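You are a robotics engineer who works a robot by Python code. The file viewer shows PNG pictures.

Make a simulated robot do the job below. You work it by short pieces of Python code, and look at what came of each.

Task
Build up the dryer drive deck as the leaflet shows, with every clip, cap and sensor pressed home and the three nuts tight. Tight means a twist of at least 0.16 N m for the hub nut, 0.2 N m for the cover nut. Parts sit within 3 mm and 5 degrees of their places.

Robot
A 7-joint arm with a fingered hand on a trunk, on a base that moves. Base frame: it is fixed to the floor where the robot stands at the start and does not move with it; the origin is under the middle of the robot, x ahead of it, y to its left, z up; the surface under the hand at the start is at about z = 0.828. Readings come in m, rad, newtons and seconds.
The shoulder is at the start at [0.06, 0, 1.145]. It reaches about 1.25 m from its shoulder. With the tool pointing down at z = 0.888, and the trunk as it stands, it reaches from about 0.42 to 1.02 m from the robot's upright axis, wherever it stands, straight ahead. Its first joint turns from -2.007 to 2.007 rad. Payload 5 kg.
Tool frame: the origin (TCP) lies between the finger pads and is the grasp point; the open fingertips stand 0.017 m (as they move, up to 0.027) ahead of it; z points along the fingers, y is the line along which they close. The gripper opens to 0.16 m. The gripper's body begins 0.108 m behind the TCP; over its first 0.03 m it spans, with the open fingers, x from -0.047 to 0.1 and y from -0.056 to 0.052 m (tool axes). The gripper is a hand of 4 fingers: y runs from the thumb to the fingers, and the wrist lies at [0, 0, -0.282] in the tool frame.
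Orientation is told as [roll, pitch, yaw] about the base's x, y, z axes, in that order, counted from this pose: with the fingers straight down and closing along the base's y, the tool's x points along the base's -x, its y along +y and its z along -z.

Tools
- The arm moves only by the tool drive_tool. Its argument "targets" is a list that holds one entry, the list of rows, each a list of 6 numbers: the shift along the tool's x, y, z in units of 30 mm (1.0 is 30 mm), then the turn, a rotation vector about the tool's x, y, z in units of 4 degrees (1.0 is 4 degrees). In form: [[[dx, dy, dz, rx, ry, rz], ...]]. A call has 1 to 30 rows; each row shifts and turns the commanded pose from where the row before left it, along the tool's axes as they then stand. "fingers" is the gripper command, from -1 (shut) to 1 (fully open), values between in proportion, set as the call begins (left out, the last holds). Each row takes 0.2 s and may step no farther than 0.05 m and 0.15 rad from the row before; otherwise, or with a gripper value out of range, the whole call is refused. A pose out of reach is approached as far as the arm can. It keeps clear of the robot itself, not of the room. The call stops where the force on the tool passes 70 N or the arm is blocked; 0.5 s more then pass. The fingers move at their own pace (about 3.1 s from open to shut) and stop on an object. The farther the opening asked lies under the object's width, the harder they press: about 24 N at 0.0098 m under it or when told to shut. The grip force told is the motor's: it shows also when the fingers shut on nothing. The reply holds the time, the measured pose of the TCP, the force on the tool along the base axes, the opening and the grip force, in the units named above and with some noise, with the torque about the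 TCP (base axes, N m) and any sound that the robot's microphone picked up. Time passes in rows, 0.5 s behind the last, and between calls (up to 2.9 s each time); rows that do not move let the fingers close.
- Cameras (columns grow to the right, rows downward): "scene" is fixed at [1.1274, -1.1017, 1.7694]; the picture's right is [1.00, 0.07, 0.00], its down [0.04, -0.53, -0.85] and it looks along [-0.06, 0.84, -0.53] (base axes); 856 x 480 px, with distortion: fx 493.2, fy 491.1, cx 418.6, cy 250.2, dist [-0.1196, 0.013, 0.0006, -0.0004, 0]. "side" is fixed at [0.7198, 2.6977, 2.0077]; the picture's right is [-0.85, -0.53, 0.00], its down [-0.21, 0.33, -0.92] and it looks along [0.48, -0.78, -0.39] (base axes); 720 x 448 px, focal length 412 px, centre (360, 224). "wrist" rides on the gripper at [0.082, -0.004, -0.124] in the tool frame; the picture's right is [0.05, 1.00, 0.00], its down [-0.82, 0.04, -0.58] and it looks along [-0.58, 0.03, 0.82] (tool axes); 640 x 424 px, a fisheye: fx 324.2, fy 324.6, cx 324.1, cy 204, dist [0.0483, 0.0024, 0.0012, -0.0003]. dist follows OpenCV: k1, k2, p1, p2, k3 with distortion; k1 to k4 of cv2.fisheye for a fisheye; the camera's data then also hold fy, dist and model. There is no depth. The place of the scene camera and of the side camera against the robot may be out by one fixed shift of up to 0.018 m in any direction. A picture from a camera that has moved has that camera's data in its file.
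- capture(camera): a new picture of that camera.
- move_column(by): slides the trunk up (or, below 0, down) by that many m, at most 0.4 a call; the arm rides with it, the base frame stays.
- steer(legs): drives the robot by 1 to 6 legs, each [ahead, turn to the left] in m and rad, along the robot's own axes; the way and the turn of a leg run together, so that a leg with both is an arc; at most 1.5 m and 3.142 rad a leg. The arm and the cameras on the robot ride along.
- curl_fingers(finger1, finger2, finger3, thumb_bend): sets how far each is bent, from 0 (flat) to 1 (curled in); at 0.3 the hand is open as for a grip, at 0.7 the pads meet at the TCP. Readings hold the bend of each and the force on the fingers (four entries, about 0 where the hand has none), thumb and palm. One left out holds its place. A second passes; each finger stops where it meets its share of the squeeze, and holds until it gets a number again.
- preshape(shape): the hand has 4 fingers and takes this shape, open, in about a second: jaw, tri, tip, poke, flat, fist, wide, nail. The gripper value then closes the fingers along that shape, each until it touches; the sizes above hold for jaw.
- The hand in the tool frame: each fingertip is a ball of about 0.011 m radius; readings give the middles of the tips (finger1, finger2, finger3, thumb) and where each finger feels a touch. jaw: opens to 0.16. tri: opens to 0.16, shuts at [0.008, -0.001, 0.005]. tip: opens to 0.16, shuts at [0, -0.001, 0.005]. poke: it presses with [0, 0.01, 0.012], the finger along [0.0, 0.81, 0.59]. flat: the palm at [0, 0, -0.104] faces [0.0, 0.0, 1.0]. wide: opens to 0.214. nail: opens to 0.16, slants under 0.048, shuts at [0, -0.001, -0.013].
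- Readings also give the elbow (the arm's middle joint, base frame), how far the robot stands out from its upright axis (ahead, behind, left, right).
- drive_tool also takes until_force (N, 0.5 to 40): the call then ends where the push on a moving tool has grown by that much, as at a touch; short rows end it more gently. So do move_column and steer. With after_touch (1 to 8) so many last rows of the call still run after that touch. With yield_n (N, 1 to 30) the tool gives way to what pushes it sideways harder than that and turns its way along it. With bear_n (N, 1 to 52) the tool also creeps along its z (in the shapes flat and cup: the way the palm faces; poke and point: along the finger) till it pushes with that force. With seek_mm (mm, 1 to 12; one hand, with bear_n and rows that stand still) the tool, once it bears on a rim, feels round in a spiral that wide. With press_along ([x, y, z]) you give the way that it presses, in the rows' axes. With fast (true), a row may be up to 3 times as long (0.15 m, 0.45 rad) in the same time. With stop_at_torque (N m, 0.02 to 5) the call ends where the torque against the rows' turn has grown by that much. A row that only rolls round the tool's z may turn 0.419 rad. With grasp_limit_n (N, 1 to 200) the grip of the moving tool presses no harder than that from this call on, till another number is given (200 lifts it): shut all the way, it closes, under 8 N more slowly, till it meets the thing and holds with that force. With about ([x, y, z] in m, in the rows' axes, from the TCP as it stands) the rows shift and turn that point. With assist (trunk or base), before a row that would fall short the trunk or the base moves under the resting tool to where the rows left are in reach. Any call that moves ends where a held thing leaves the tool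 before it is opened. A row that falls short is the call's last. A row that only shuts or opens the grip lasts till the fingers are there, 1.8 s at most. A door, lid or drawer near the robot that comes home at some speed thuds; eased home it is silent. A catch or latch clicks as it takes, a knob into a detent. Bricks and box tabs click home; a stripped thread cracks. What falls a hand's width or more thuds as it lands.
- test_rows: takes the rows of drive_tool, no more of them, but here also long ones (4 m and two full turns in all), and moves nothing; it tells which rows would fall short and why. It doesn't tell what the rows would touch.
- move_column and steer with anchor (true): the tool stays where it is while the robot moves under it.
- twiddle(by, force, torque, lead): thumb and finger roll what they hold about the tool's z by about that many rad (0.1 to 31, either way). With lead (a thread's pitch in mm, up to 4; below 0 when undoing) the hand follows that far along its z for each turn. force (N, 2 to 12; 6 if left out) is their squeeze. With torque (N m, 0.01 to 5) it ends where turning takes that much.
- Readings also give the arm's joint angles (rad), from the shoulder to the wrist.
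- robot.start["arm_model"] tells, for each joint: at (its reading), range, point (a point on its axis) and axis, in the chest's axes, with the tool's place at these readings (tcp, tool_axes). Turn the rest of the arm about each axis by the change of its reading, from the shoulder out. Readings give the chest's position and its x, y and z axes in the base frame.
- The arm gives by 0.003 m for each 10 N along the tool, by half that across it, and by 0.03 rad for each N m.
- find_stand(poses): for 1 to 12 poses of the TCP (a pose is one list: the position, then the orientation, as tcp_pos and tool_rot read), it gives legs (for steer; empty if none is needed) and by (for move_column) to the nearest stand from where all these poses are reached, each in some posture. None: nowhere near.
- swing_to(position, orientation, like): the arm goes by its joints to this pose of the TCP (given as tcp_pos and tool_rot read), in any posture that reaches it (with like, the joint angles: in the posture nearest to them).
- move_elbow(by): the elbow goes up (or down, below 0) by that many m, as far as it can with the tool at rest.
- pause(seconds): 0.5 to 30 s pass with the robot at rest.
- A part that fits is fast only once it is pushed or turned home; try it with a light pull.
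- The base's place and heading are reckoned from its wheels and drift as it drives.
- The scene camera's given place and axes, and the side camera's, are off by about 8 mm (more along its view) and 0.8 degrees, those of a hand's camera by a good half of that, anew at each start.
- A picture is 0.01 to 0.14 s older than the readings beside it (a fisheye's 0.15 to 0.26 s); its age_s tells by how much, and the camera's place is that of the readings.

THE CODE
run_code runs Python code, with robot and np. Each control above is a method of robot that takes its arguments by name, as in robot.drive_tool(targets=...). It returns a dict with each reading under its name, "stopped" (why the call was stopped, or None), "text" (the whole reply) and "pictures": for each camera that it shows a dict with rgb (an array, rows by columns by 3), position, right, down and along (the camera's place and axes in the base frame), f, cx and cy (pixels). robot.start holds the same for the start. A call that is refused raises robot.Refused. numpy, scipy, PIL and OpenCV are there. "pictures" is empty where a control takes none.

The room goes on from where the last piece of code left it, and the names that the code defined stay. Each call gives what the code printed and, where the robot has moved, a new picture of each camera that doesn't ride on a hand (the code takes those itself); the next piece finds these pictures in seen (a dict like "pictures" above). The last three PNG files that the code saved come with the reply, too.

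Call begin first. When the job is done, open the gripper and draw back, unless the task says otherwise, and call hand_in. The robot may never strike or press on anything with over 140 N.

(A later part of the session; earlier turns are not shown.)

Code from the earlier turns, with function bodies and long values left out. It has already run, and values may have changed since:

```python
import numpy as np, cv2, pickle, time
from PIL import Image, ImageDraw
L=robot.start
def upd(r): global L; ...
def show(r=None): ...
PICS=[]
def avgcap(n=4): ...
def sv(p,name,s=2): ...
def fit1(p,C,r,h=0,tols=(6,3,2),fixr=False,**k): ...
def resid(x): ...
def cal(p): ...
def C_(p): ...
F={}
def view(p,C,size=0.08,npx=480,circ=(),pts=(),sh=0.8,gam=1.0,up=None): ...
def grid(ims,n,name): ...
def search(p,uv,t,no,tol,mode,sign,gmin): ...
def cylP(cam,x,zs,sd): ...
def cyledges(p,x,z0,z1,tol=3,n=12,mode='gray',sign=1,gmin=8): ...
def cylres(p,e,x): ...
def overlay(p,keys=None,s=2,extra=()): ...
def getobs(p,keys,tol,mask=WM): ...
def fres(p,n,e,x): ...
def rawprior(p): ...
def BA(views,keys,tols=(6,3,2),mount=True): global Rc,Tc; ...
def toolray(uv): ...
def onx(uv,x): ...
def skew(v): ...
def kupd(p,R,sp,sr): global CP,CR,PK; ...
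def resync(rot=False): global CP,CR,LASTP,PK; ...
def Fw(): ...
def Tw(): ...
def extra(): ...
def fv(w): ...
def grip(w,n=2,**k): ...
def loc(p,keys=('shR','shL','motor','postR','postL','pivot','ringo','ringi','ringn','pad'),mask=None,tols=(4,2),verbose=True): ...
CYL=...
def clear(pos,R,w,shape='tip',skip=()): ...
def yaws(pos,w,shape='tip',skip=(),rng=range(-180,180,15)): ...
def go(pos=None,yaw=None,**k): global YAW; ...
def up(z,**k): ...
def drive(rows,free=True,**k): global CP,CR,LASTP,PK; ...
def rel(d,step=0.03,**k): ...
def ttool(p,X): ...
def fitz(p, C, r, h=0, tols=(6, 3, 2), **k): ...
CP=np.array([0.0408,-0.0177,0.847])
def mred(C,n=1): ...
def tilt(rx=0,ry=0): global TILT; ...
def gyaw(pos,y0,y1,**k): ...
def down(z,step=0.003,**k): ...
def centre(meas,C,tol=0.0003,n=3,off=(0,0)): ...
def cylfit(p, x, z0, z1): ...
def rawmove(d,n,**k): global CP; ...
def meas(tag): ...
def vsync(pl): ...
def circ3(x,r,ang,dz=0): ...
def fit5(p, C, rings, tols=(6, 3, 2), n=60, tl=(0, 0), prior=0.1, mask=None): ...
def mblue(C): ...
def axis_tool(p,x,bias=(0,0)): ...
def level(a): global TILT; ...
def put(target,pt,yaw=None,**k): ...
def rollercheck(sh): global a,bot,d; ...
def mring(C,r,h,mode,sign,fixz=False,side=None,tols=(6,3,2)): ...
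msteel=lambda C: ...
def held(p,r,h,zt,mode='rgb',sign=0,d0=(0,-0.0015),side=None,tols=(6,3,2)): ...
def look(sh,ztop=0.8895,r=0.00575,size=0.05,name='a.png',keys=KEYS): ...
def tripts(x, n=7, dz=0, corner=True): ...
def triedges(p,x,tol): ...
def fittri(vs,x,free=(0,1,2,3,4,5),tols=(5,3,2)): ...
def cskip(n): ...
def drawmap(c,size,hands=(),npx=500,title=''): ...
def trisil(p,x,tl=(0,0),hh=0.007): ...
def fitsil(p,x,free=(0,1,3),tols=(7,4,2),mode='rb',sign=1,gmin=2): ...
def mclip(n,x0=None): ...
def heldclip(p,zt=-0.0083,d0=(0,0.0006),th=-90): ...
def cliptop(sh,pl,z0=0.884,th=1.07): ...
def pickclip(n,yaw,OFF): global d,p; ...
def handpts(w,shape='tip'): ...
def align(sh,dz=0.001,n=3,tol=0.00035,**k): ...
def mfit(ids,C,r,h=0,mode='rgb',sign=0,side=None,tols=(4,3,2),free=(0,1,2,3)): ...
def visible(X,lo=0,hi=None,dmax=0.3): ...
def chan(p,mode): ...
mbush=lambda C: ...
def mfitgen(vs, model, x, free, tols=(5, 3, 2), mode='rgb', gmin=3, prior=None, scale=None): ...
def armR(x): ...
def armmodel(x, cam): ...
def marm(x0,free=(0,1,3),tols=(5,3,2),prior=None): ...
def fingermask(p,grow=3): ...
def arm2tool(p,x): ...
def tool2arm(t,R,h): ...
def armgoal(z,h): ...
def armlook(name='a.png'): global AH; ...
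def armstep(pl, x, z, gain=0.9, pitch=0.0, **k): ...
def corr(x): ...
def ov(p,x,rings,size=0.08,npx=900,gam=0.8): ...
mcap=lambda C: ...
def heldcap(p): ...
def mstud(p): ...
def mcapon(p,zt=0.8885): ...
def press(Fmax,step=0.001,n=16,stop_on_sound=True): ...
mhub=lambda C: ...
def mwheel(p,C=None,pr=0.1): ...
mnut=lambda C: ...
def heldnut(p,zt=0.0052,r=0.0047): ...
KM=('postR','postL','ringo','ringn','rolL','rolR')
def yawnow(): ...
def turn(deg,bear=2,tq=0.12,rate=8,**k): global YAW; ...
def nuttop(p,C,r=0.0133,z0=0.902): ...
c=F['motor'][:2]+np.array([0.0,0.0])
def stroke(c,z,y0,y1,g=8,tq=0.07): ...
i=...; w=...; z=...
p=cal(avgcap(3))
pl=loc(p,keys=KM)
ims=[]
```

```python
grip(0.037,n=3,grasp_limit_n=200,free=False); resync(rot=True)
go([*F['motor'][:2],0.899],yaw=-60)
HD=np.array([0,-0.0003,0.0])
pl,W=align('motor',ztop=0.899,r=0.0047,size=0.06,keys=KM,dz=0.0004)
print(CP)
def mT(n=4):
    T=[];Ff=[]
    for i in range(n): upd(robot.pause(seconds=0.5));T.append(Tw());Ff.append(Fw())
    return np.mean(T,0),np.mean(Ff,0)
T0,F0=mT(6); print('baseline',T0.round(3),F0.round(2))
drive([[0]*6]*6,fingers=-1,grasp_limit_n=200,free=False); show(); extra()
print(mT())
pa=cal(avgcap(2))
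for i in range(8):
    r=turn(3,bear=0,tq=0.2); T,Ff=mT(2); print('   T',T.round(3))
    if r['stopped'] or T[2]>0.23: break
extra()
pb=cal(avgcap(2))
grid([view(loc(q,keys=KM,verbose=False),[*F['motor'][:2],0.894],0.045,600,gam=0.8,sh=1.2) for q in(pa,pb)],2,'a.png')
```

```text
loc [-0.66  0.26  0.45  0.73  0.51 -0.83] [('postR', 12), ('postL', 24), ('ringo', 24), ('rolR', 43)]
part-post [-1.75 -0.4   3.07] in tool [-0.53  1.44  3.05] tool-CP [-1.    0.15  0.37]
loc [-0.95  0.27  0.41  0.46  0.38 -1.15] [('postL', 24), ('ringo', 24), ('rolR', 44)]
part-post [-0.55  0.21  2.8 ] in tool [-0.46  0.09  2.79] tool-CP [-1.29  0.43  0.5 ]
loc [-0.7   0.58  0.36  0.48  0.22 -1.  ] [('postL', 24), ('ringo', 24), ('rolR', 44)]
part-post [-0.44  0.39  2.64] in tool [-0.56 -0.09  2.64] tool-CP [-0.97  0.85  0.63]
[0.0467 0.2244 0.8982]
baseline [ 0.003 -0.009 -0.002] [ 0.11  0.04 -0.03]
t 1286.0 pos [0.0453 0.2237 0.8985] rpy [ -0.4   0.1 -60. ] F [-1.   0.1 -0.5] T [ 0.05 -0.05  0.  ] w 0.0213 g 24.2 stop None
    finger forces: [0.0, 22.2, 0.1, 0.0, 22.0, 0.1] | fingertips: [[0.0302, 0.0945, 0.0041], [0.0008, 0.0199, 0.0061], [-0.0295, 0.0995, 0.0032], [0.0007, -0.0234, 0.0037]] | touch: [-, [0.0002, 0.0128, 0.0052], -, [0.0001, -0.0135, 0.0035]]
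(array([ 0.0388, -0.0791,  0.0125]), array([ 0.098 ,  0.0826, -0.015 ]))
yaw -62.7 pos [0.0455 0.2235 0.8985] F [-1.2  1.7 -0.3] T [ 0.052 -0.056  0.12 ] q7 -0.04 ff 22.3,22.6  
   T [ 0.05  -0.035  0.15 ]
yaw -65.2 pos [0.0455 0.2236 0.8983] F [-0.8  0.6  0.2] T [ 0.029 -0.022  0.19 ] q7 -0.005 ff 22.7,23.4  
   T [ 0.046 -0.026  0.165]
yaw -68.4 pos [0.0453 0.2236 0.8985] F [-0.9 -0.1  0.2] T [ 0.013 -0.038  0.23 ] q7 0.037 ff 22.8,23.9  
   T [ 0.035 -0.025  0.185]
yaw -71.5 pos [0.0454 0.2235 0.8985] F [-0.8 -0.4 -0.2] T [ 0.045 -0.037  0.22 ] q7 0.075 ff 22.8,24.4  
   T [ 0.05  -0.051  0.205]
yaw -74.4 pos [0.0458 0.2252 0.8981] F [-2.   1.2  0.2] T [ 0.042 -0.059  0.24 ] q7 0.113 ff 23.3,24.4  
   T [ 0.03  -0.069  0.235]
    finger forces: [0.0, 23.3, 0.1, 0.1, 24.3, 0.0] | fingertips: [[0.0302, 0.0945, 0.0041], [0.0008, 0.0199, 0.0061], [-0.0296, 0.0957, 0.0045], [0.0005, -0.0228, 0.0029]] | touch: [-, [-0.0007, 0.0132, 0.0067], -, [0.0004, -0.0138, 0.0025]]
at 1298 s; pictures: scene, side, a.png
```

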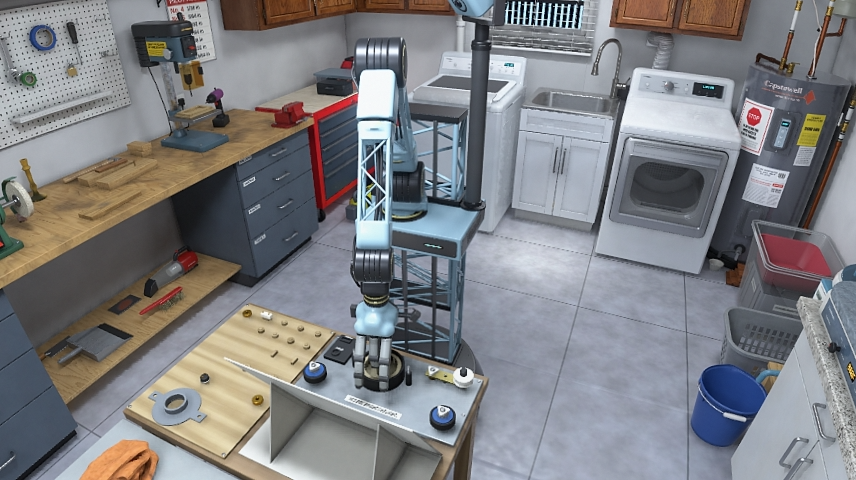

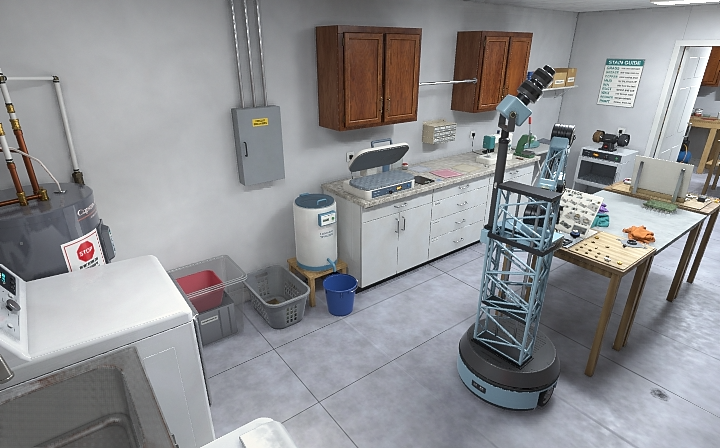

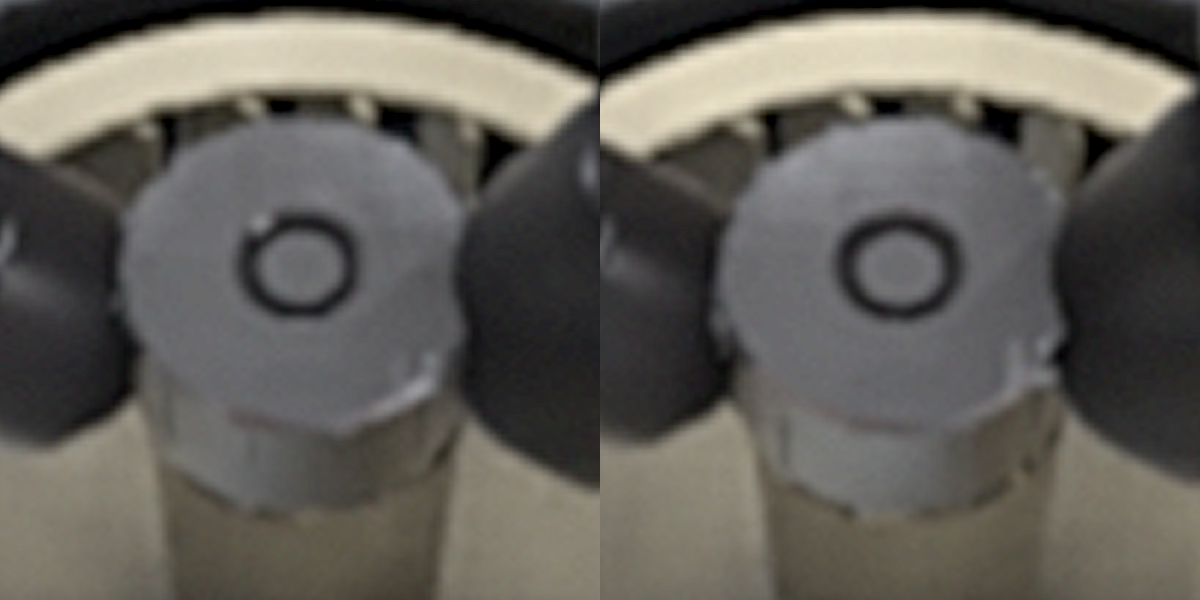

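```python
T,Ff=mT(4); print(T.round(3),Ff.round(2))
grip(0.040,n=4,free=False); resync(rot=True); YAW=yawnow(); print(YAW)
CYL['hubnut']=(F['motor'][0],F['motor'][1],0.0137,0.899)
up(0.915); p=cal(avgcap(2)); pl=loc(p,keys=KM); im1=view(pl,[*F['motor'][:2],0.89],0.06,500,gam=0.8)
up(0.95)
go([0.10,-0.1,0.95],yaw=-90)
go([0.3673-0.02,-0.1846,0.93],yaw=-90); go([0.3673,-0.1846-0.01,0.90]); show()
p=cal(avgcap(3)); c1=p['id']; sv(p,'w.png'); im2=view(p,[0.3673,-0.1846,0.835],0.2,500,gam=0.9)
up(0.92); go([0.3673,-0.1846,0.92],yaw=0); go([0.3673,-0.1846,0.89]); show()
p=cal(avgcap(3)); c2=p['id']; im3=view(p,[0.3673,-0.1846,0.835],0.2,500,gam=0.9)
grid([im1,im2,im3],3,'a.png')
```

```text
[ 0.031 -0.095  0.242] [-1.06 -0.01 -0.04]
-74.78843579240271
loc [-0.1   0.44  0.14  0.88  0.05 -1.43] [('postR', 8), ('ringo', 27), ('rolR', 43)]
t 1310.0 pos [ 0.3648 -0.1936  0.8996] rpy [  0.1   0.  -90.3] F [ 0.5  0.3 -0.9] T [ 0.    0.   -0.02] w 0.0405 g 0.1 stop None
t 1315.5 pos [ 0.3676 -0.1834  0.889 ] rpy [-0.1  0.   0.2] F [ 0.6  0.5 -0.3] T [ 0.02 -0.02  0.02] w 0.0405 g 0.0 stop None
at 1316 s; pictures: scene, side, w.png, a.png
```

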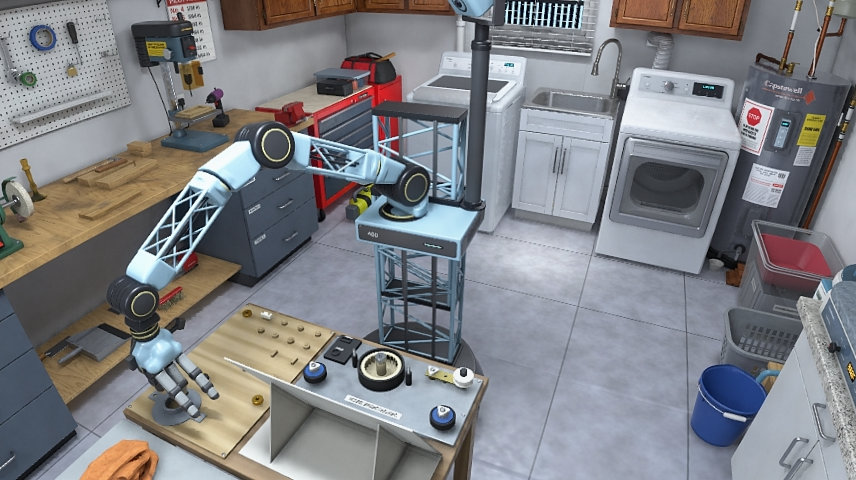

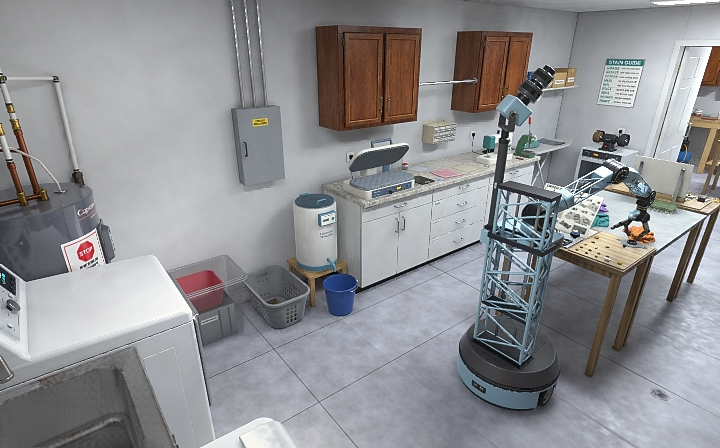

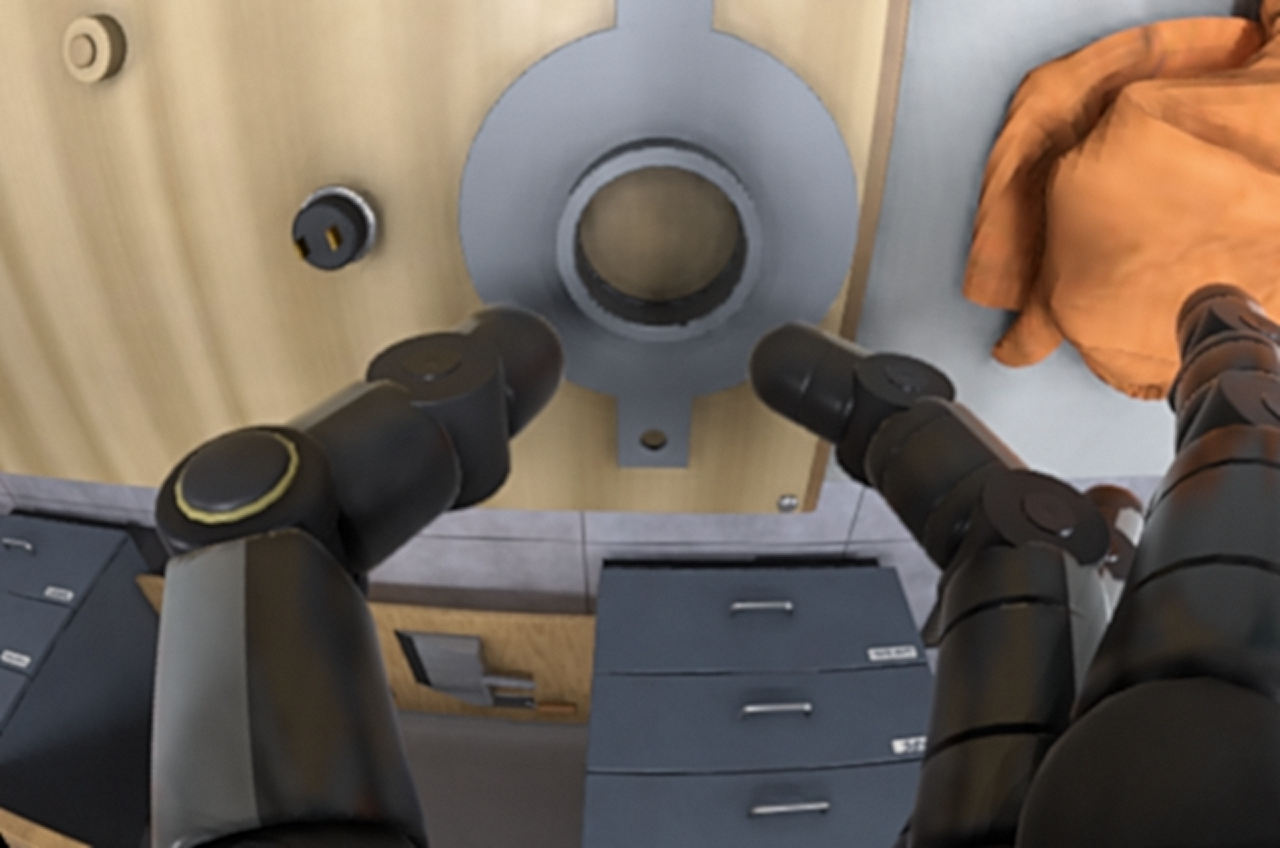

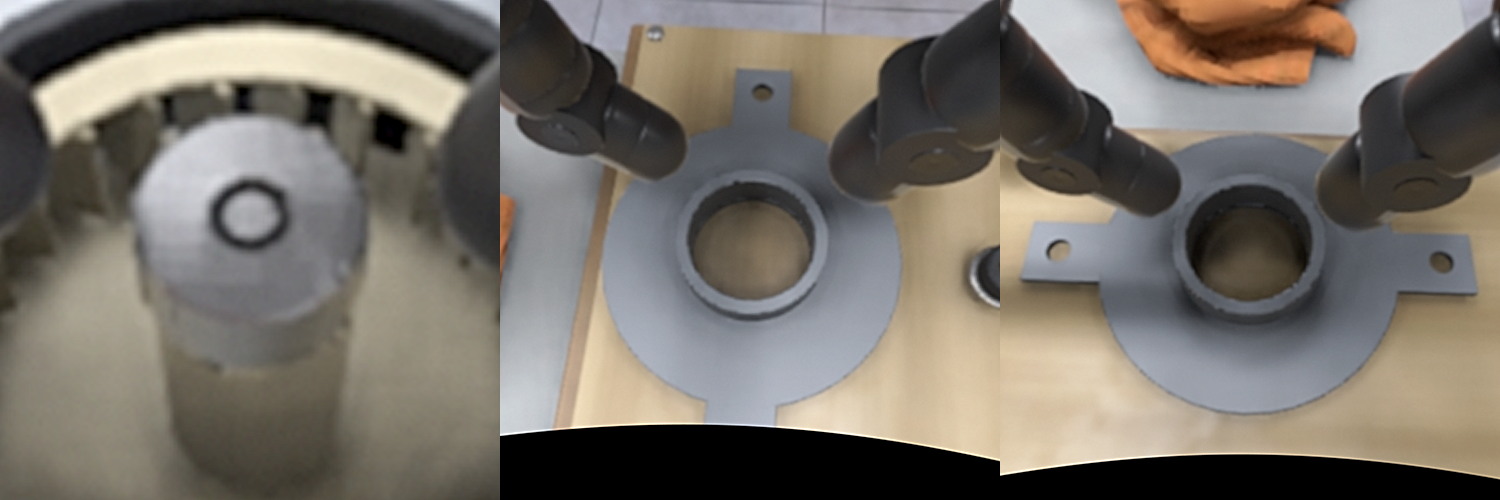

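```python
xc=mfit([c1,c2],[0.3673,-0.1846,0.846],0.0235,mode='gray',sign=1,tols=(8,4,2))
xd=mfit([c1,c2],[0.3673,-0.1846,0.830],0.060,mode='rb',sign=1,tols=(5,3,2))
h1=mfit([c1,c2],[0.3689,-0.2631,0.830],0.005,mode='rgb',sign=0,tols=(5,3,2))
h2=mfit([c2],[0.3657,-0.1062,h1[2]],0.005,mode='rgb',sign=0,tols=(5,3,2),free=(0,1,3))
xo=mfit([c1,c2],xc[:3],0.028,mode='rgb',sign=0,side='far',tols=(4,3,2))
q=cal(PICS[c2])
Image.fromarray(view(q,[0.3673,-0.1846,0.835],0.2,1300,gam=0.9,circ=[xc,xd,h1,h2,xo])).crop((0,300,1300,1150)).save('a.png')
print(np.linalg.norm(h1[:2]-h2[:2]),np.degrees(np.arctan2(-(h2[0]-h1[0]),h2[1]-h1[1])),(h1+h2)/2)
print(np.linalg.norm(F['postL'][:2]-F['postR'][:2]),np.degrees(np.arctan2(-(F['postL'][0]-F['postR'][0]),F['postL'][1]-F['postR'][1])))
```

```text
[ 366.34 -184.19  847.86   23.9 ] 0.5 95
[ 366.84 -185.21  831.62   60.7 ] 0.33 68
[ 367.73 -261.64  832.27    4.71] 0.2 96
[ 364.21 -106.66  832.27    4.89] 0.16 48
[ 366.46 -184.52  848.3    28.38] 0.57 59
0.15501861086899893 1.3023651711637205 [ 0.366  -0.1841  0.8323  0.0048]
0.15629308545542456 1.127987152775282
at 1316 s; pictures: a.png
```

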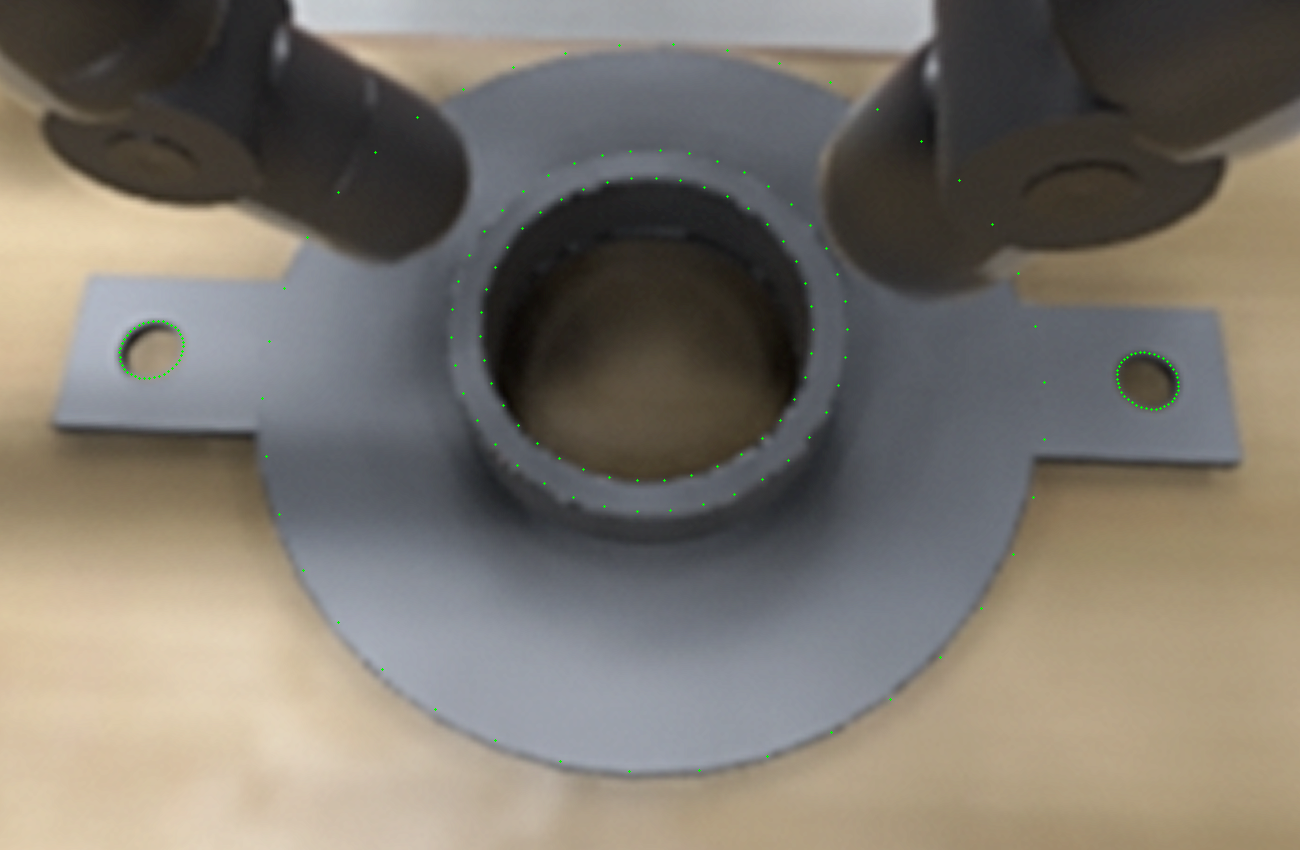

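```python
up(0.91); upd(robot.preshape(shape='jaw')); grip(0.078,n=3)
F['cov']=np.array([0.3662,-0.1843,0.8475])
go([0.3662,-0.1843-0.003,0.88],yaw=1.3)
mcov=lambda C:mring(F['cov'],0.024,0,'gray',1,fixz=True,tols=(5,3,2))
OFF=(0,0.0025)
p,d=centre(mcov,None,tol=0.0005,off=OFF,n=2)
r=down(0.856,0.003,until_force=2.5); show()
p,d=centre(mcov,None,tol=0.0005,off=OFF,n=2)
r=down(0.846,0.001,until_force=2.5); show(); extra()
pref=cal(avgcap(3)); sv(pref,'w.png')
```

```text
r 23.93 in tool [-0.72  3.08 32.51] world [ 0.367  -0.1843  0.8475] 0.19 48
r 23.95 in tool [ 0.4   2.7  32.24] world [ 0.3669 -0.1843  0.8475] 0.26 48
t 1324.8 pos [ 0.3656 -0.1878  0.8565] rpy [-0.1 -0.1  1.1] F [ 0.  -0.1  0.8] T [-0.02  0.   -0.02] w 0.0768 g 0.1 stop None
r 24.05 in tool [-0.47  2.68  8.89] world [ 0.3668 -0.1844  0.8475] 0.24 48
r 24.07 in tool [-0.5   2.64  8.89] world [ 0.3671 -0.1844  0.8475] 0.24 48
STOP stopped in row 10: the force on the tool changed by as much as was asked; the commanded pose now lies on the row's line, as far along as the tool got
t 1328.7 pos [ 0.3668 -0.1872  0.8501] rpy [ 0.1 -0.1  1.1] F [0.  0.8 0.6] T [ 0.05 -0.   -0.04] w 0.0771 g 0.0 stop stopped in row 10: the force on the tool changed by as much as was asked; the commanded pose now lies on the row's line, as far along as the tool got
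    finger forces: [0.2, 0.4, 0.3, 0.0, 0.1, 0.1] | fingertips: [[0.0294, 0.049, 0.0064], [0.0006, 0.0497, 0.0058], [-0.0296, 0.0484, 0.0058], [-0.0004, -0.0508, 0.0049]] | touch: [-, [-0.0006, 0.0505, 0.0192], [-0.0281, 0.0503, 0.0189], -] | stopped in row 10: the force on the tool changed by as much as was asked; the commanded pose now lies on the row's line, as far along as the tool got
at 1329 s; pictures: scene, side, w.png
```

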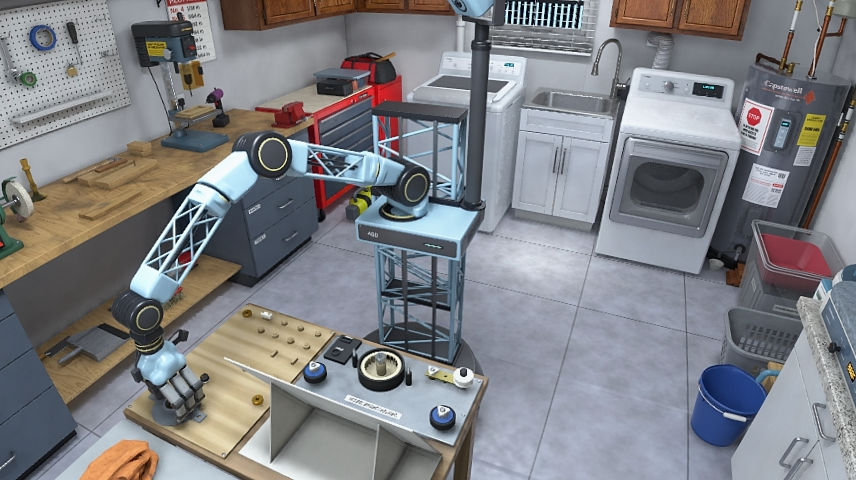

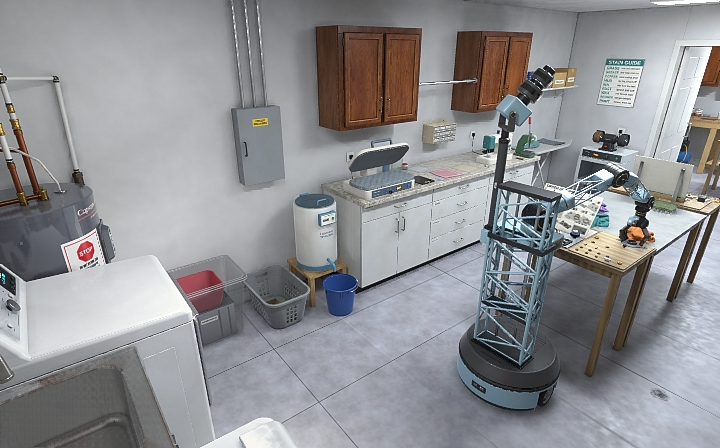

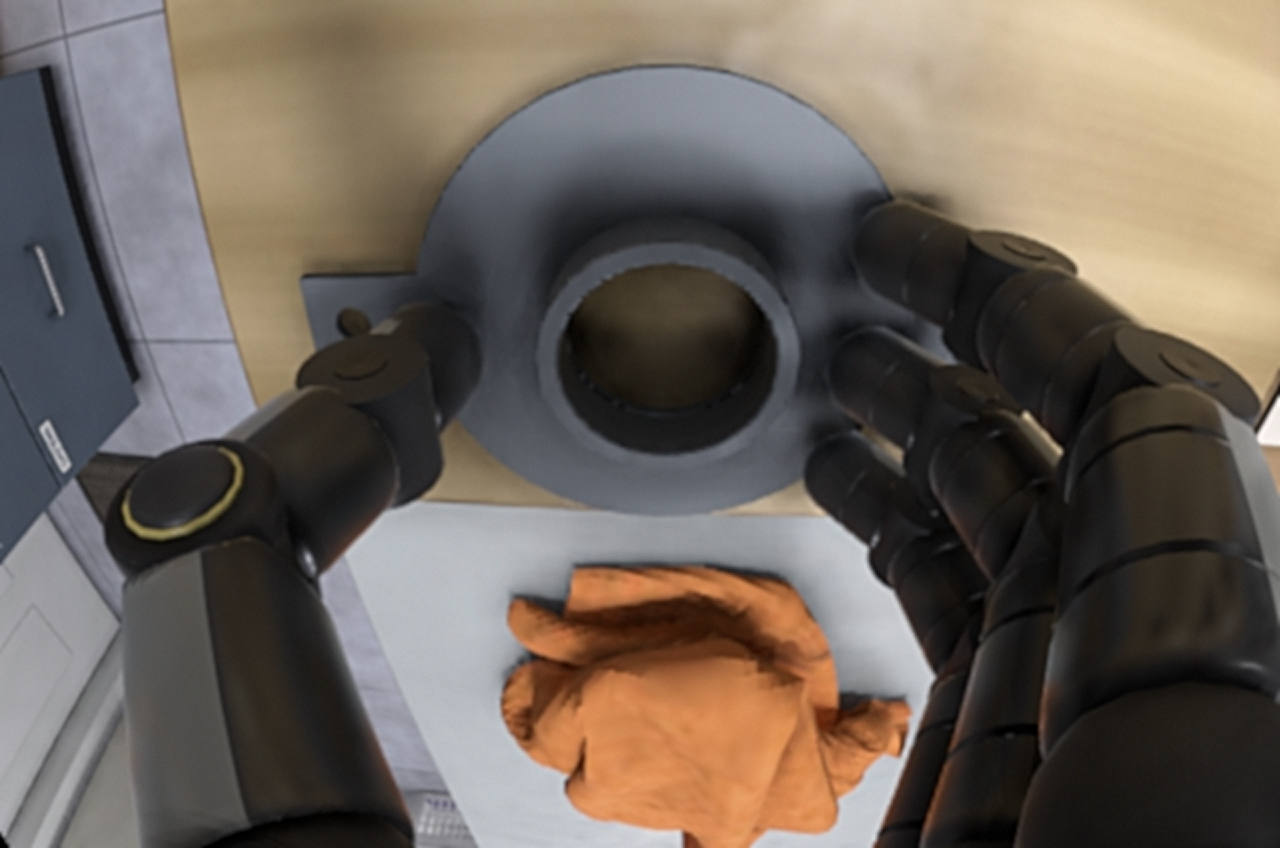

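```python
rel([0,0,0.0004],free=False)
drive([[0]*6]*8,fingers=-1,grasp_limit_n=14,free=False); show(); extra()
rel([0,0,0.02],step=0.004); upd(robot.pause(seconds=0.8)); show(); extra()
p=cal(avgcap(3)); sv(p,'w.png')
```

```text
t 1332.7 pos [ 0.3678 -0.1873  0.8514] rpy [-0.1 -0.1  1.1] F [-0.   0.6  0.4] T [0.03 0.01 0.02] w 0.0423 g 13.6 stop None
    finger forces: [4.4, 4.4, 3.4, 0.0, 12.4, 0.0] | fingertips: [[0.0302, 0.022, 0.0057], [0.0002, 0.0368, 0.006], [-0.0293, 0.0194, 0.006], [0.0002, -0.0392, 0.0041]] | touch: [[0.0241, 0.0159, 0.0067], [0.0025, 0.0281, 0.0058], [-0.0232, 0.0139, 0.0062], [0.0026, -0.0296, 0.0045]]
t 1335.3 pos [ 0.3682 -0.1871  0.8713] rpy [-0.1 -0.1  1.1] F [ 0.7  0.6 -0.4] T [-0.02  0.02 -0.03] w 0.0419 g 14.4 stop None
    finger forces: [4.3, 4.2, 3.5, 0.0, 12.4, 0.0] | fingertips: [[0.0302, 0.022, 0.0057], [0.0002, 0.0368, 0.006], [-0.0293, 0.0194, 0.006], [0.0002, -0.0392, 0.0041]] | touch: [[0.0242, 0.0161, 0.0059], [0.002, 0.0273, 0.0048], [-0.0229, 0.0144, 0.0064], [0.0019, -0.03, 0.0042]]
at 1336 s; pictures: scene, side, w.png
```

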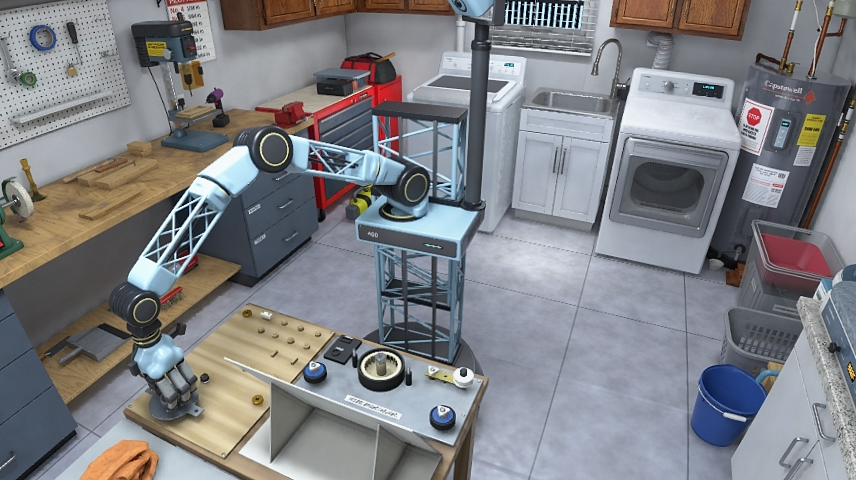

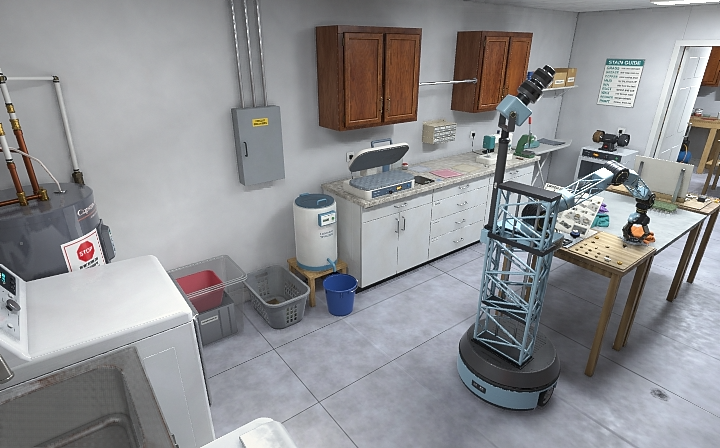

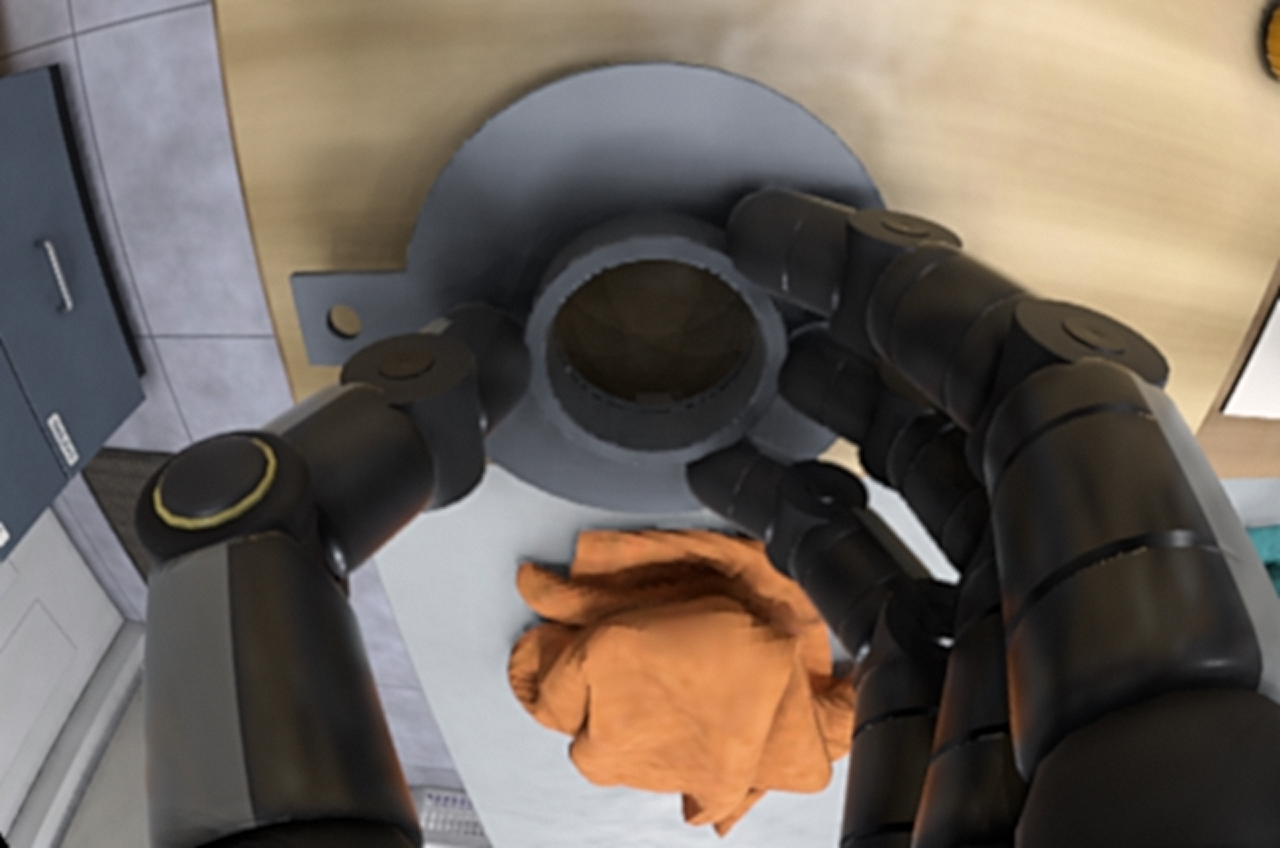

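```python
def mcover(p,d0=(0,0,0.0035),hmode='rgb'):
    C=p['t']+p['Rt']@d0
    x,m,n=fit5(p,C,[(0.024,0,'gray',1,None),(0.0607,-0.0165,'rgb',0,'near2'),(0.0607,-0.0165,'rgb',0,'far2')],tols=(5,3,2))
    a=axis_tool(p,x);d=ttool(p,x[:3])
    aw=p['Rt']@a;cp=x[:3]-aw*0.0163
    H=cp+p['Rt']@[0,-0.078,0];H[2]=cp[2]-(aw[:2]@(H-cp)[:2])/aw[2]
    e=fit1(p,H,0.0048,0,mode=hmode,sign=0,tols=(5,3,2),fixr=True);H[:2]=e['x'][:2];h=ttool(p,H);c=ttool(p,cp)
    th=np.degrees(np.arctan2((h-c)[0],-(h-c)[1]))
    print('collar',(d*1000).round(2),'axis',a.round(4),round(m,2),n,'plate',(c*1000).round(2),'hole',(h*1000).round(2),'dist',round(np.linalg.norm(h-c)*1000,2),'th',round(th,2),len(e['res']))
    im=ov(p,x,[(0.024,0),(0.0607,-0.0165)],size=0.19,npx=800,gam=0.7)
    return x,c,h,a,im
x0,c0,h0,a0,im0=mcover(pref,(0,0.0026,0.0026))
x,cc,hh,a,im=mcover(p,(0.001,0,0.0035))
grid([im0,im],2,'a.png')
```

```text
collar [1.1  2.39 2.84] axis [-0.0004  0.0003 -1.    ] 0.24 97 plate [ 1.1   2.38 19.14] hole [  0.73 -75.45  19.12] dist 77.83 th -0.27 42
collar [ 1.23 -0.45  4.26] axis [ 0.0069  0.0073 -0.9999] 0.33 87 plate [ 1.12 -0.57 20.55] hole [  1.07 -78.82  19.99] dist 78.25 th -0.03 48
at 1336 s; pictures: a.png
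```

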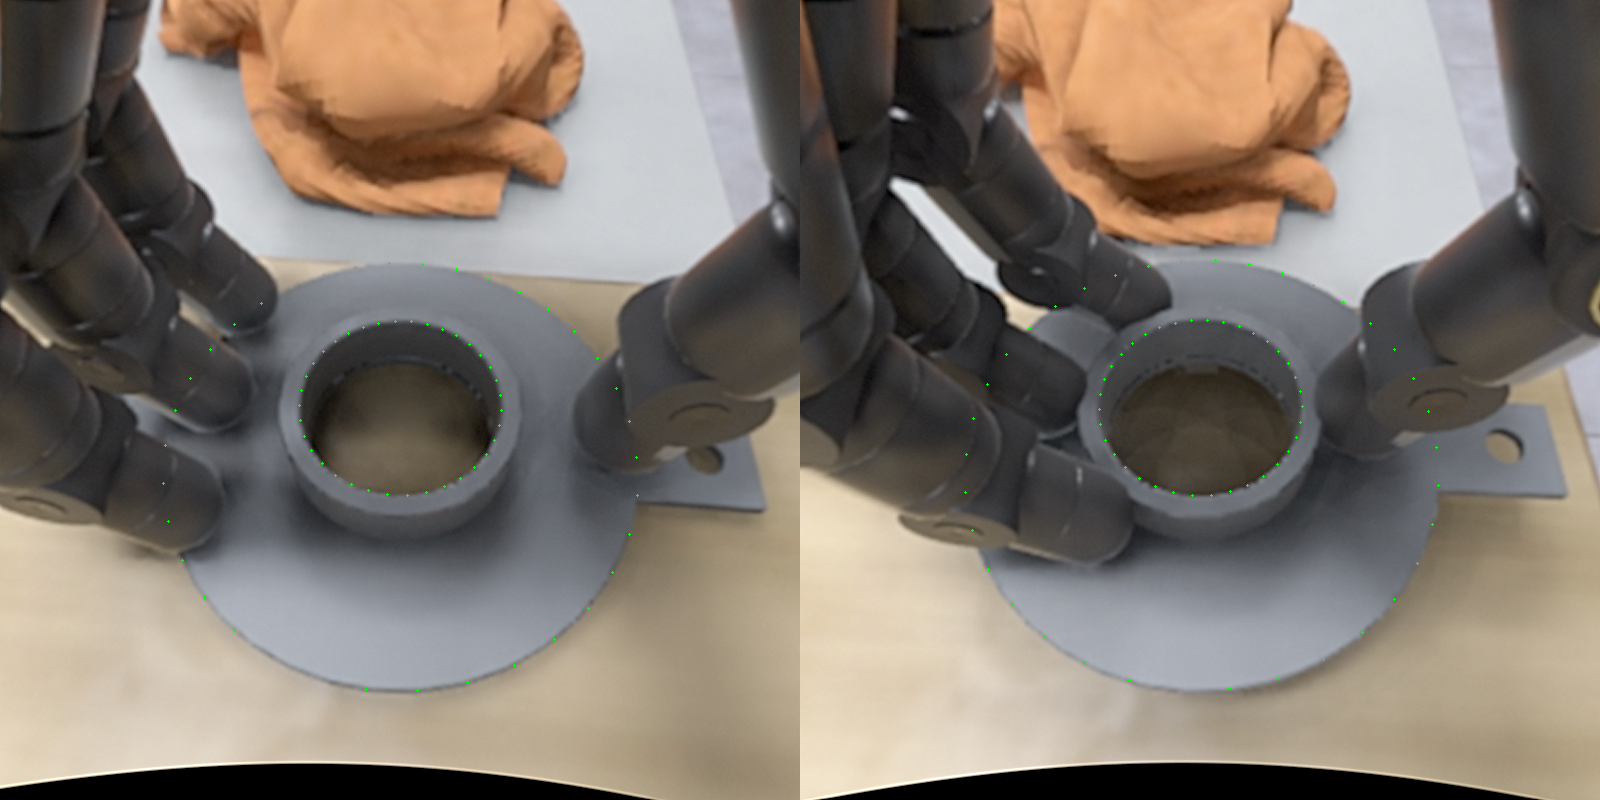

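```python
for k in('cover','collar'): CYL.pop(k,None)
HD=np.array([0.0013,-0.00057,0.0203])
up(0.95); go([0.10,-0.15,0.95]); 
put([*F['motor'][:2],0.93],HD,yaw=1.13); put([*F['motor'][:2],0.909],HD); show(); extra()
p=cal(avgcap(3)); sv(p,'w.png'); x,cc,hh,a,im=mcover(p,(0.001,0,0.004))
KC=('postR','ringo','rolR','rolL')
pl=loc(p,keys=KC)
for nm,pt,tg in(('centre',cc,F['motor']),('hole',hh,F['postR'])): print(nm,((pl['t']+pl['Rt']@pt-tg)*1000).round(2))
Image.fromarray(view(pl,[*F['postR'][:2],0.885],0.08,700,gam=0.7,circ=[[*F['postR'][:2],0.892,0.004],[*F['postR'][:2],0.8707,0.0076],[*F['postR'][:2],0.8325,0.0076]])).save('a.png')
```

```text
t 1343.1 pos [0.0473 0.2258 0.9291] rpy [0.1 0.1 1. ] F [-1.2  0.  -1.5] T [-0.01 -0.03  0.03] w 0.0421 g 13.9 stop None
    finger forces: [5.6, 4.7, 3.7, 0.0, 13.1, 0.0] | fingertips: [[0.0302, 0.022, 0.0057], [0.0001, 0.0361, 0.0059], [-0.0293, 0.0194, 0.006], [0.0002, -0.0392, 0.0041]] | touch: [[0.0245, 0.0163, 0.0058], [0.0014, 0.0279, 0.0059], [-0.0227, 0.0141, 0.0061], [0.0021, -0.0297, 0.0034]]
collar [ 1.04 -0.72  4.37] axis [ 0.0104  0.0055 -0.9999] 0.27 87 plate [ 0.88 -0.81 20.67] hole [  1.36 -78.28  20.24] dist 77.47 th 0.36 48
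centre [ 0.7  -0.06 12.43]
hole [ 0.04  0.65 17.37]
at 1344 s; pictures: scene, side, w.png, a.png
```

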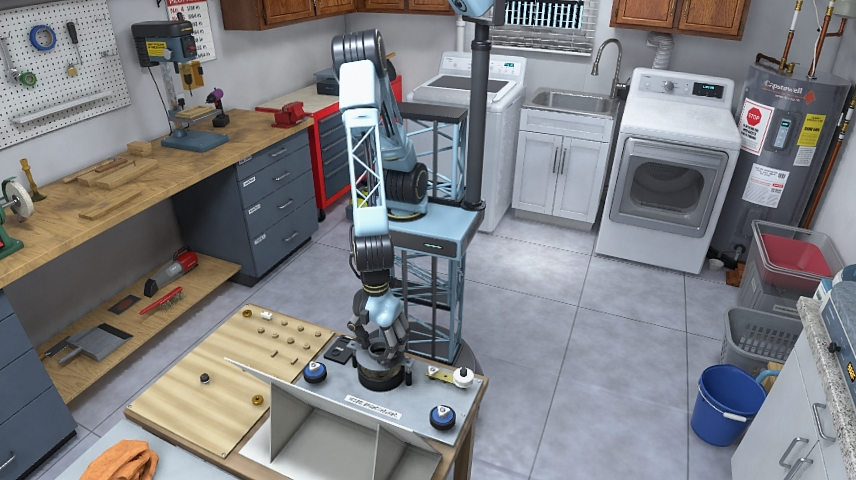

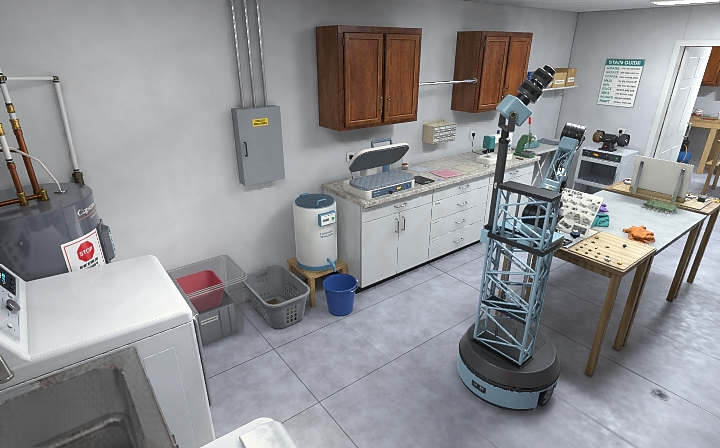

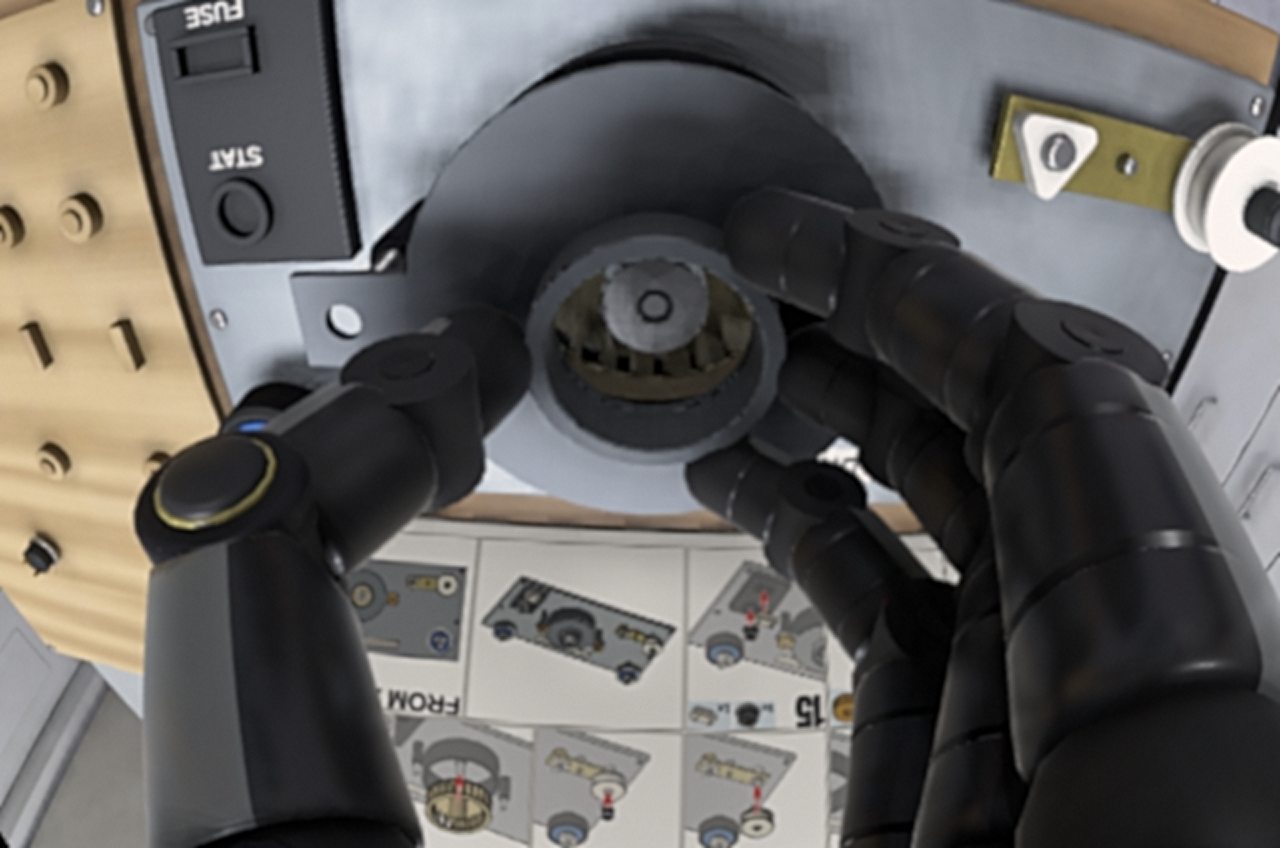

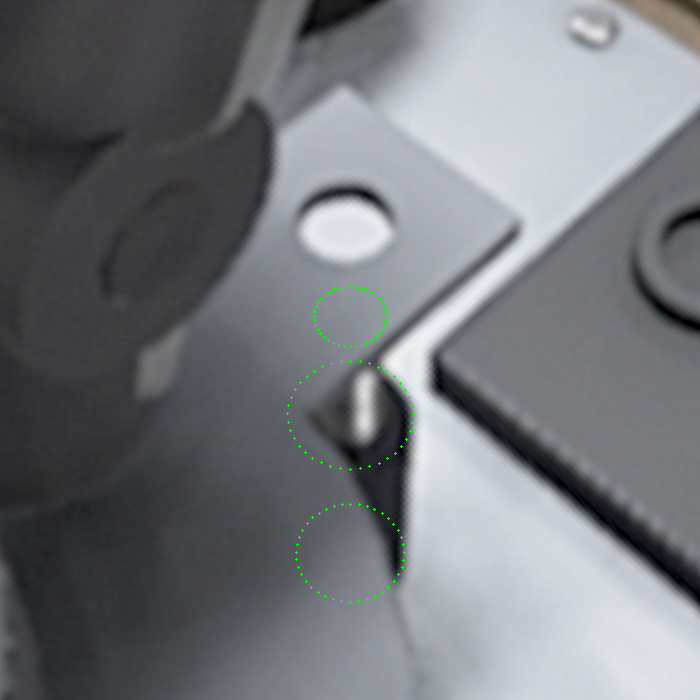

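```python
def refm(p):
    e=fit1(p,np.r_[F['motor'][:2],0.8988],0.0047,0,mode='gray',sign=1,tols=(3,2,1.5),fixr=True)
    return np.r_[e['x'][:2],0.8988]
for q in PICS[326:331]:
    q=loc(cal(q),keys=KM,verbose=False); print(q['id'],((refm(q)-F['motor'])*1000).round(2)[:2])
ccm=np.array([0.0011,-0.0007,0.0205])
m_=refm(p); print('shaft seen',m_,'centre-shaft',((p['t']+p['Rt']@ccm-m_)*1000).round(2))
im1=view(p,m_,0.04,500,gam=0.6,circ=[[*m_,0.0047],[*m_,0.0133]])
im2=view(p,[*F['pivot'][:2],0.862],0.04,500,gam=0.8,circ=[[*F['pivot'][:2],0.8615,0.0058]])
im3=view(p,[*F['sockS']],0.04,500,gam=0.6,circ=[[*F['sockS'],0.0125]])
grid([im1,im2,im3],3,'a.png')
```

```text
326 [ 0.03 -1.64]
327 [-0.03 -0.36]
328 [-0.02  0.04]
329 [ 0.03 -0.01]
330 [ 0.06 -0.09]
shaft seen [0.0454 0.2251 0.8988] centre-shaft [ 0.97 -0.31  9.99]
at 1344 s; pictures: a.png
```

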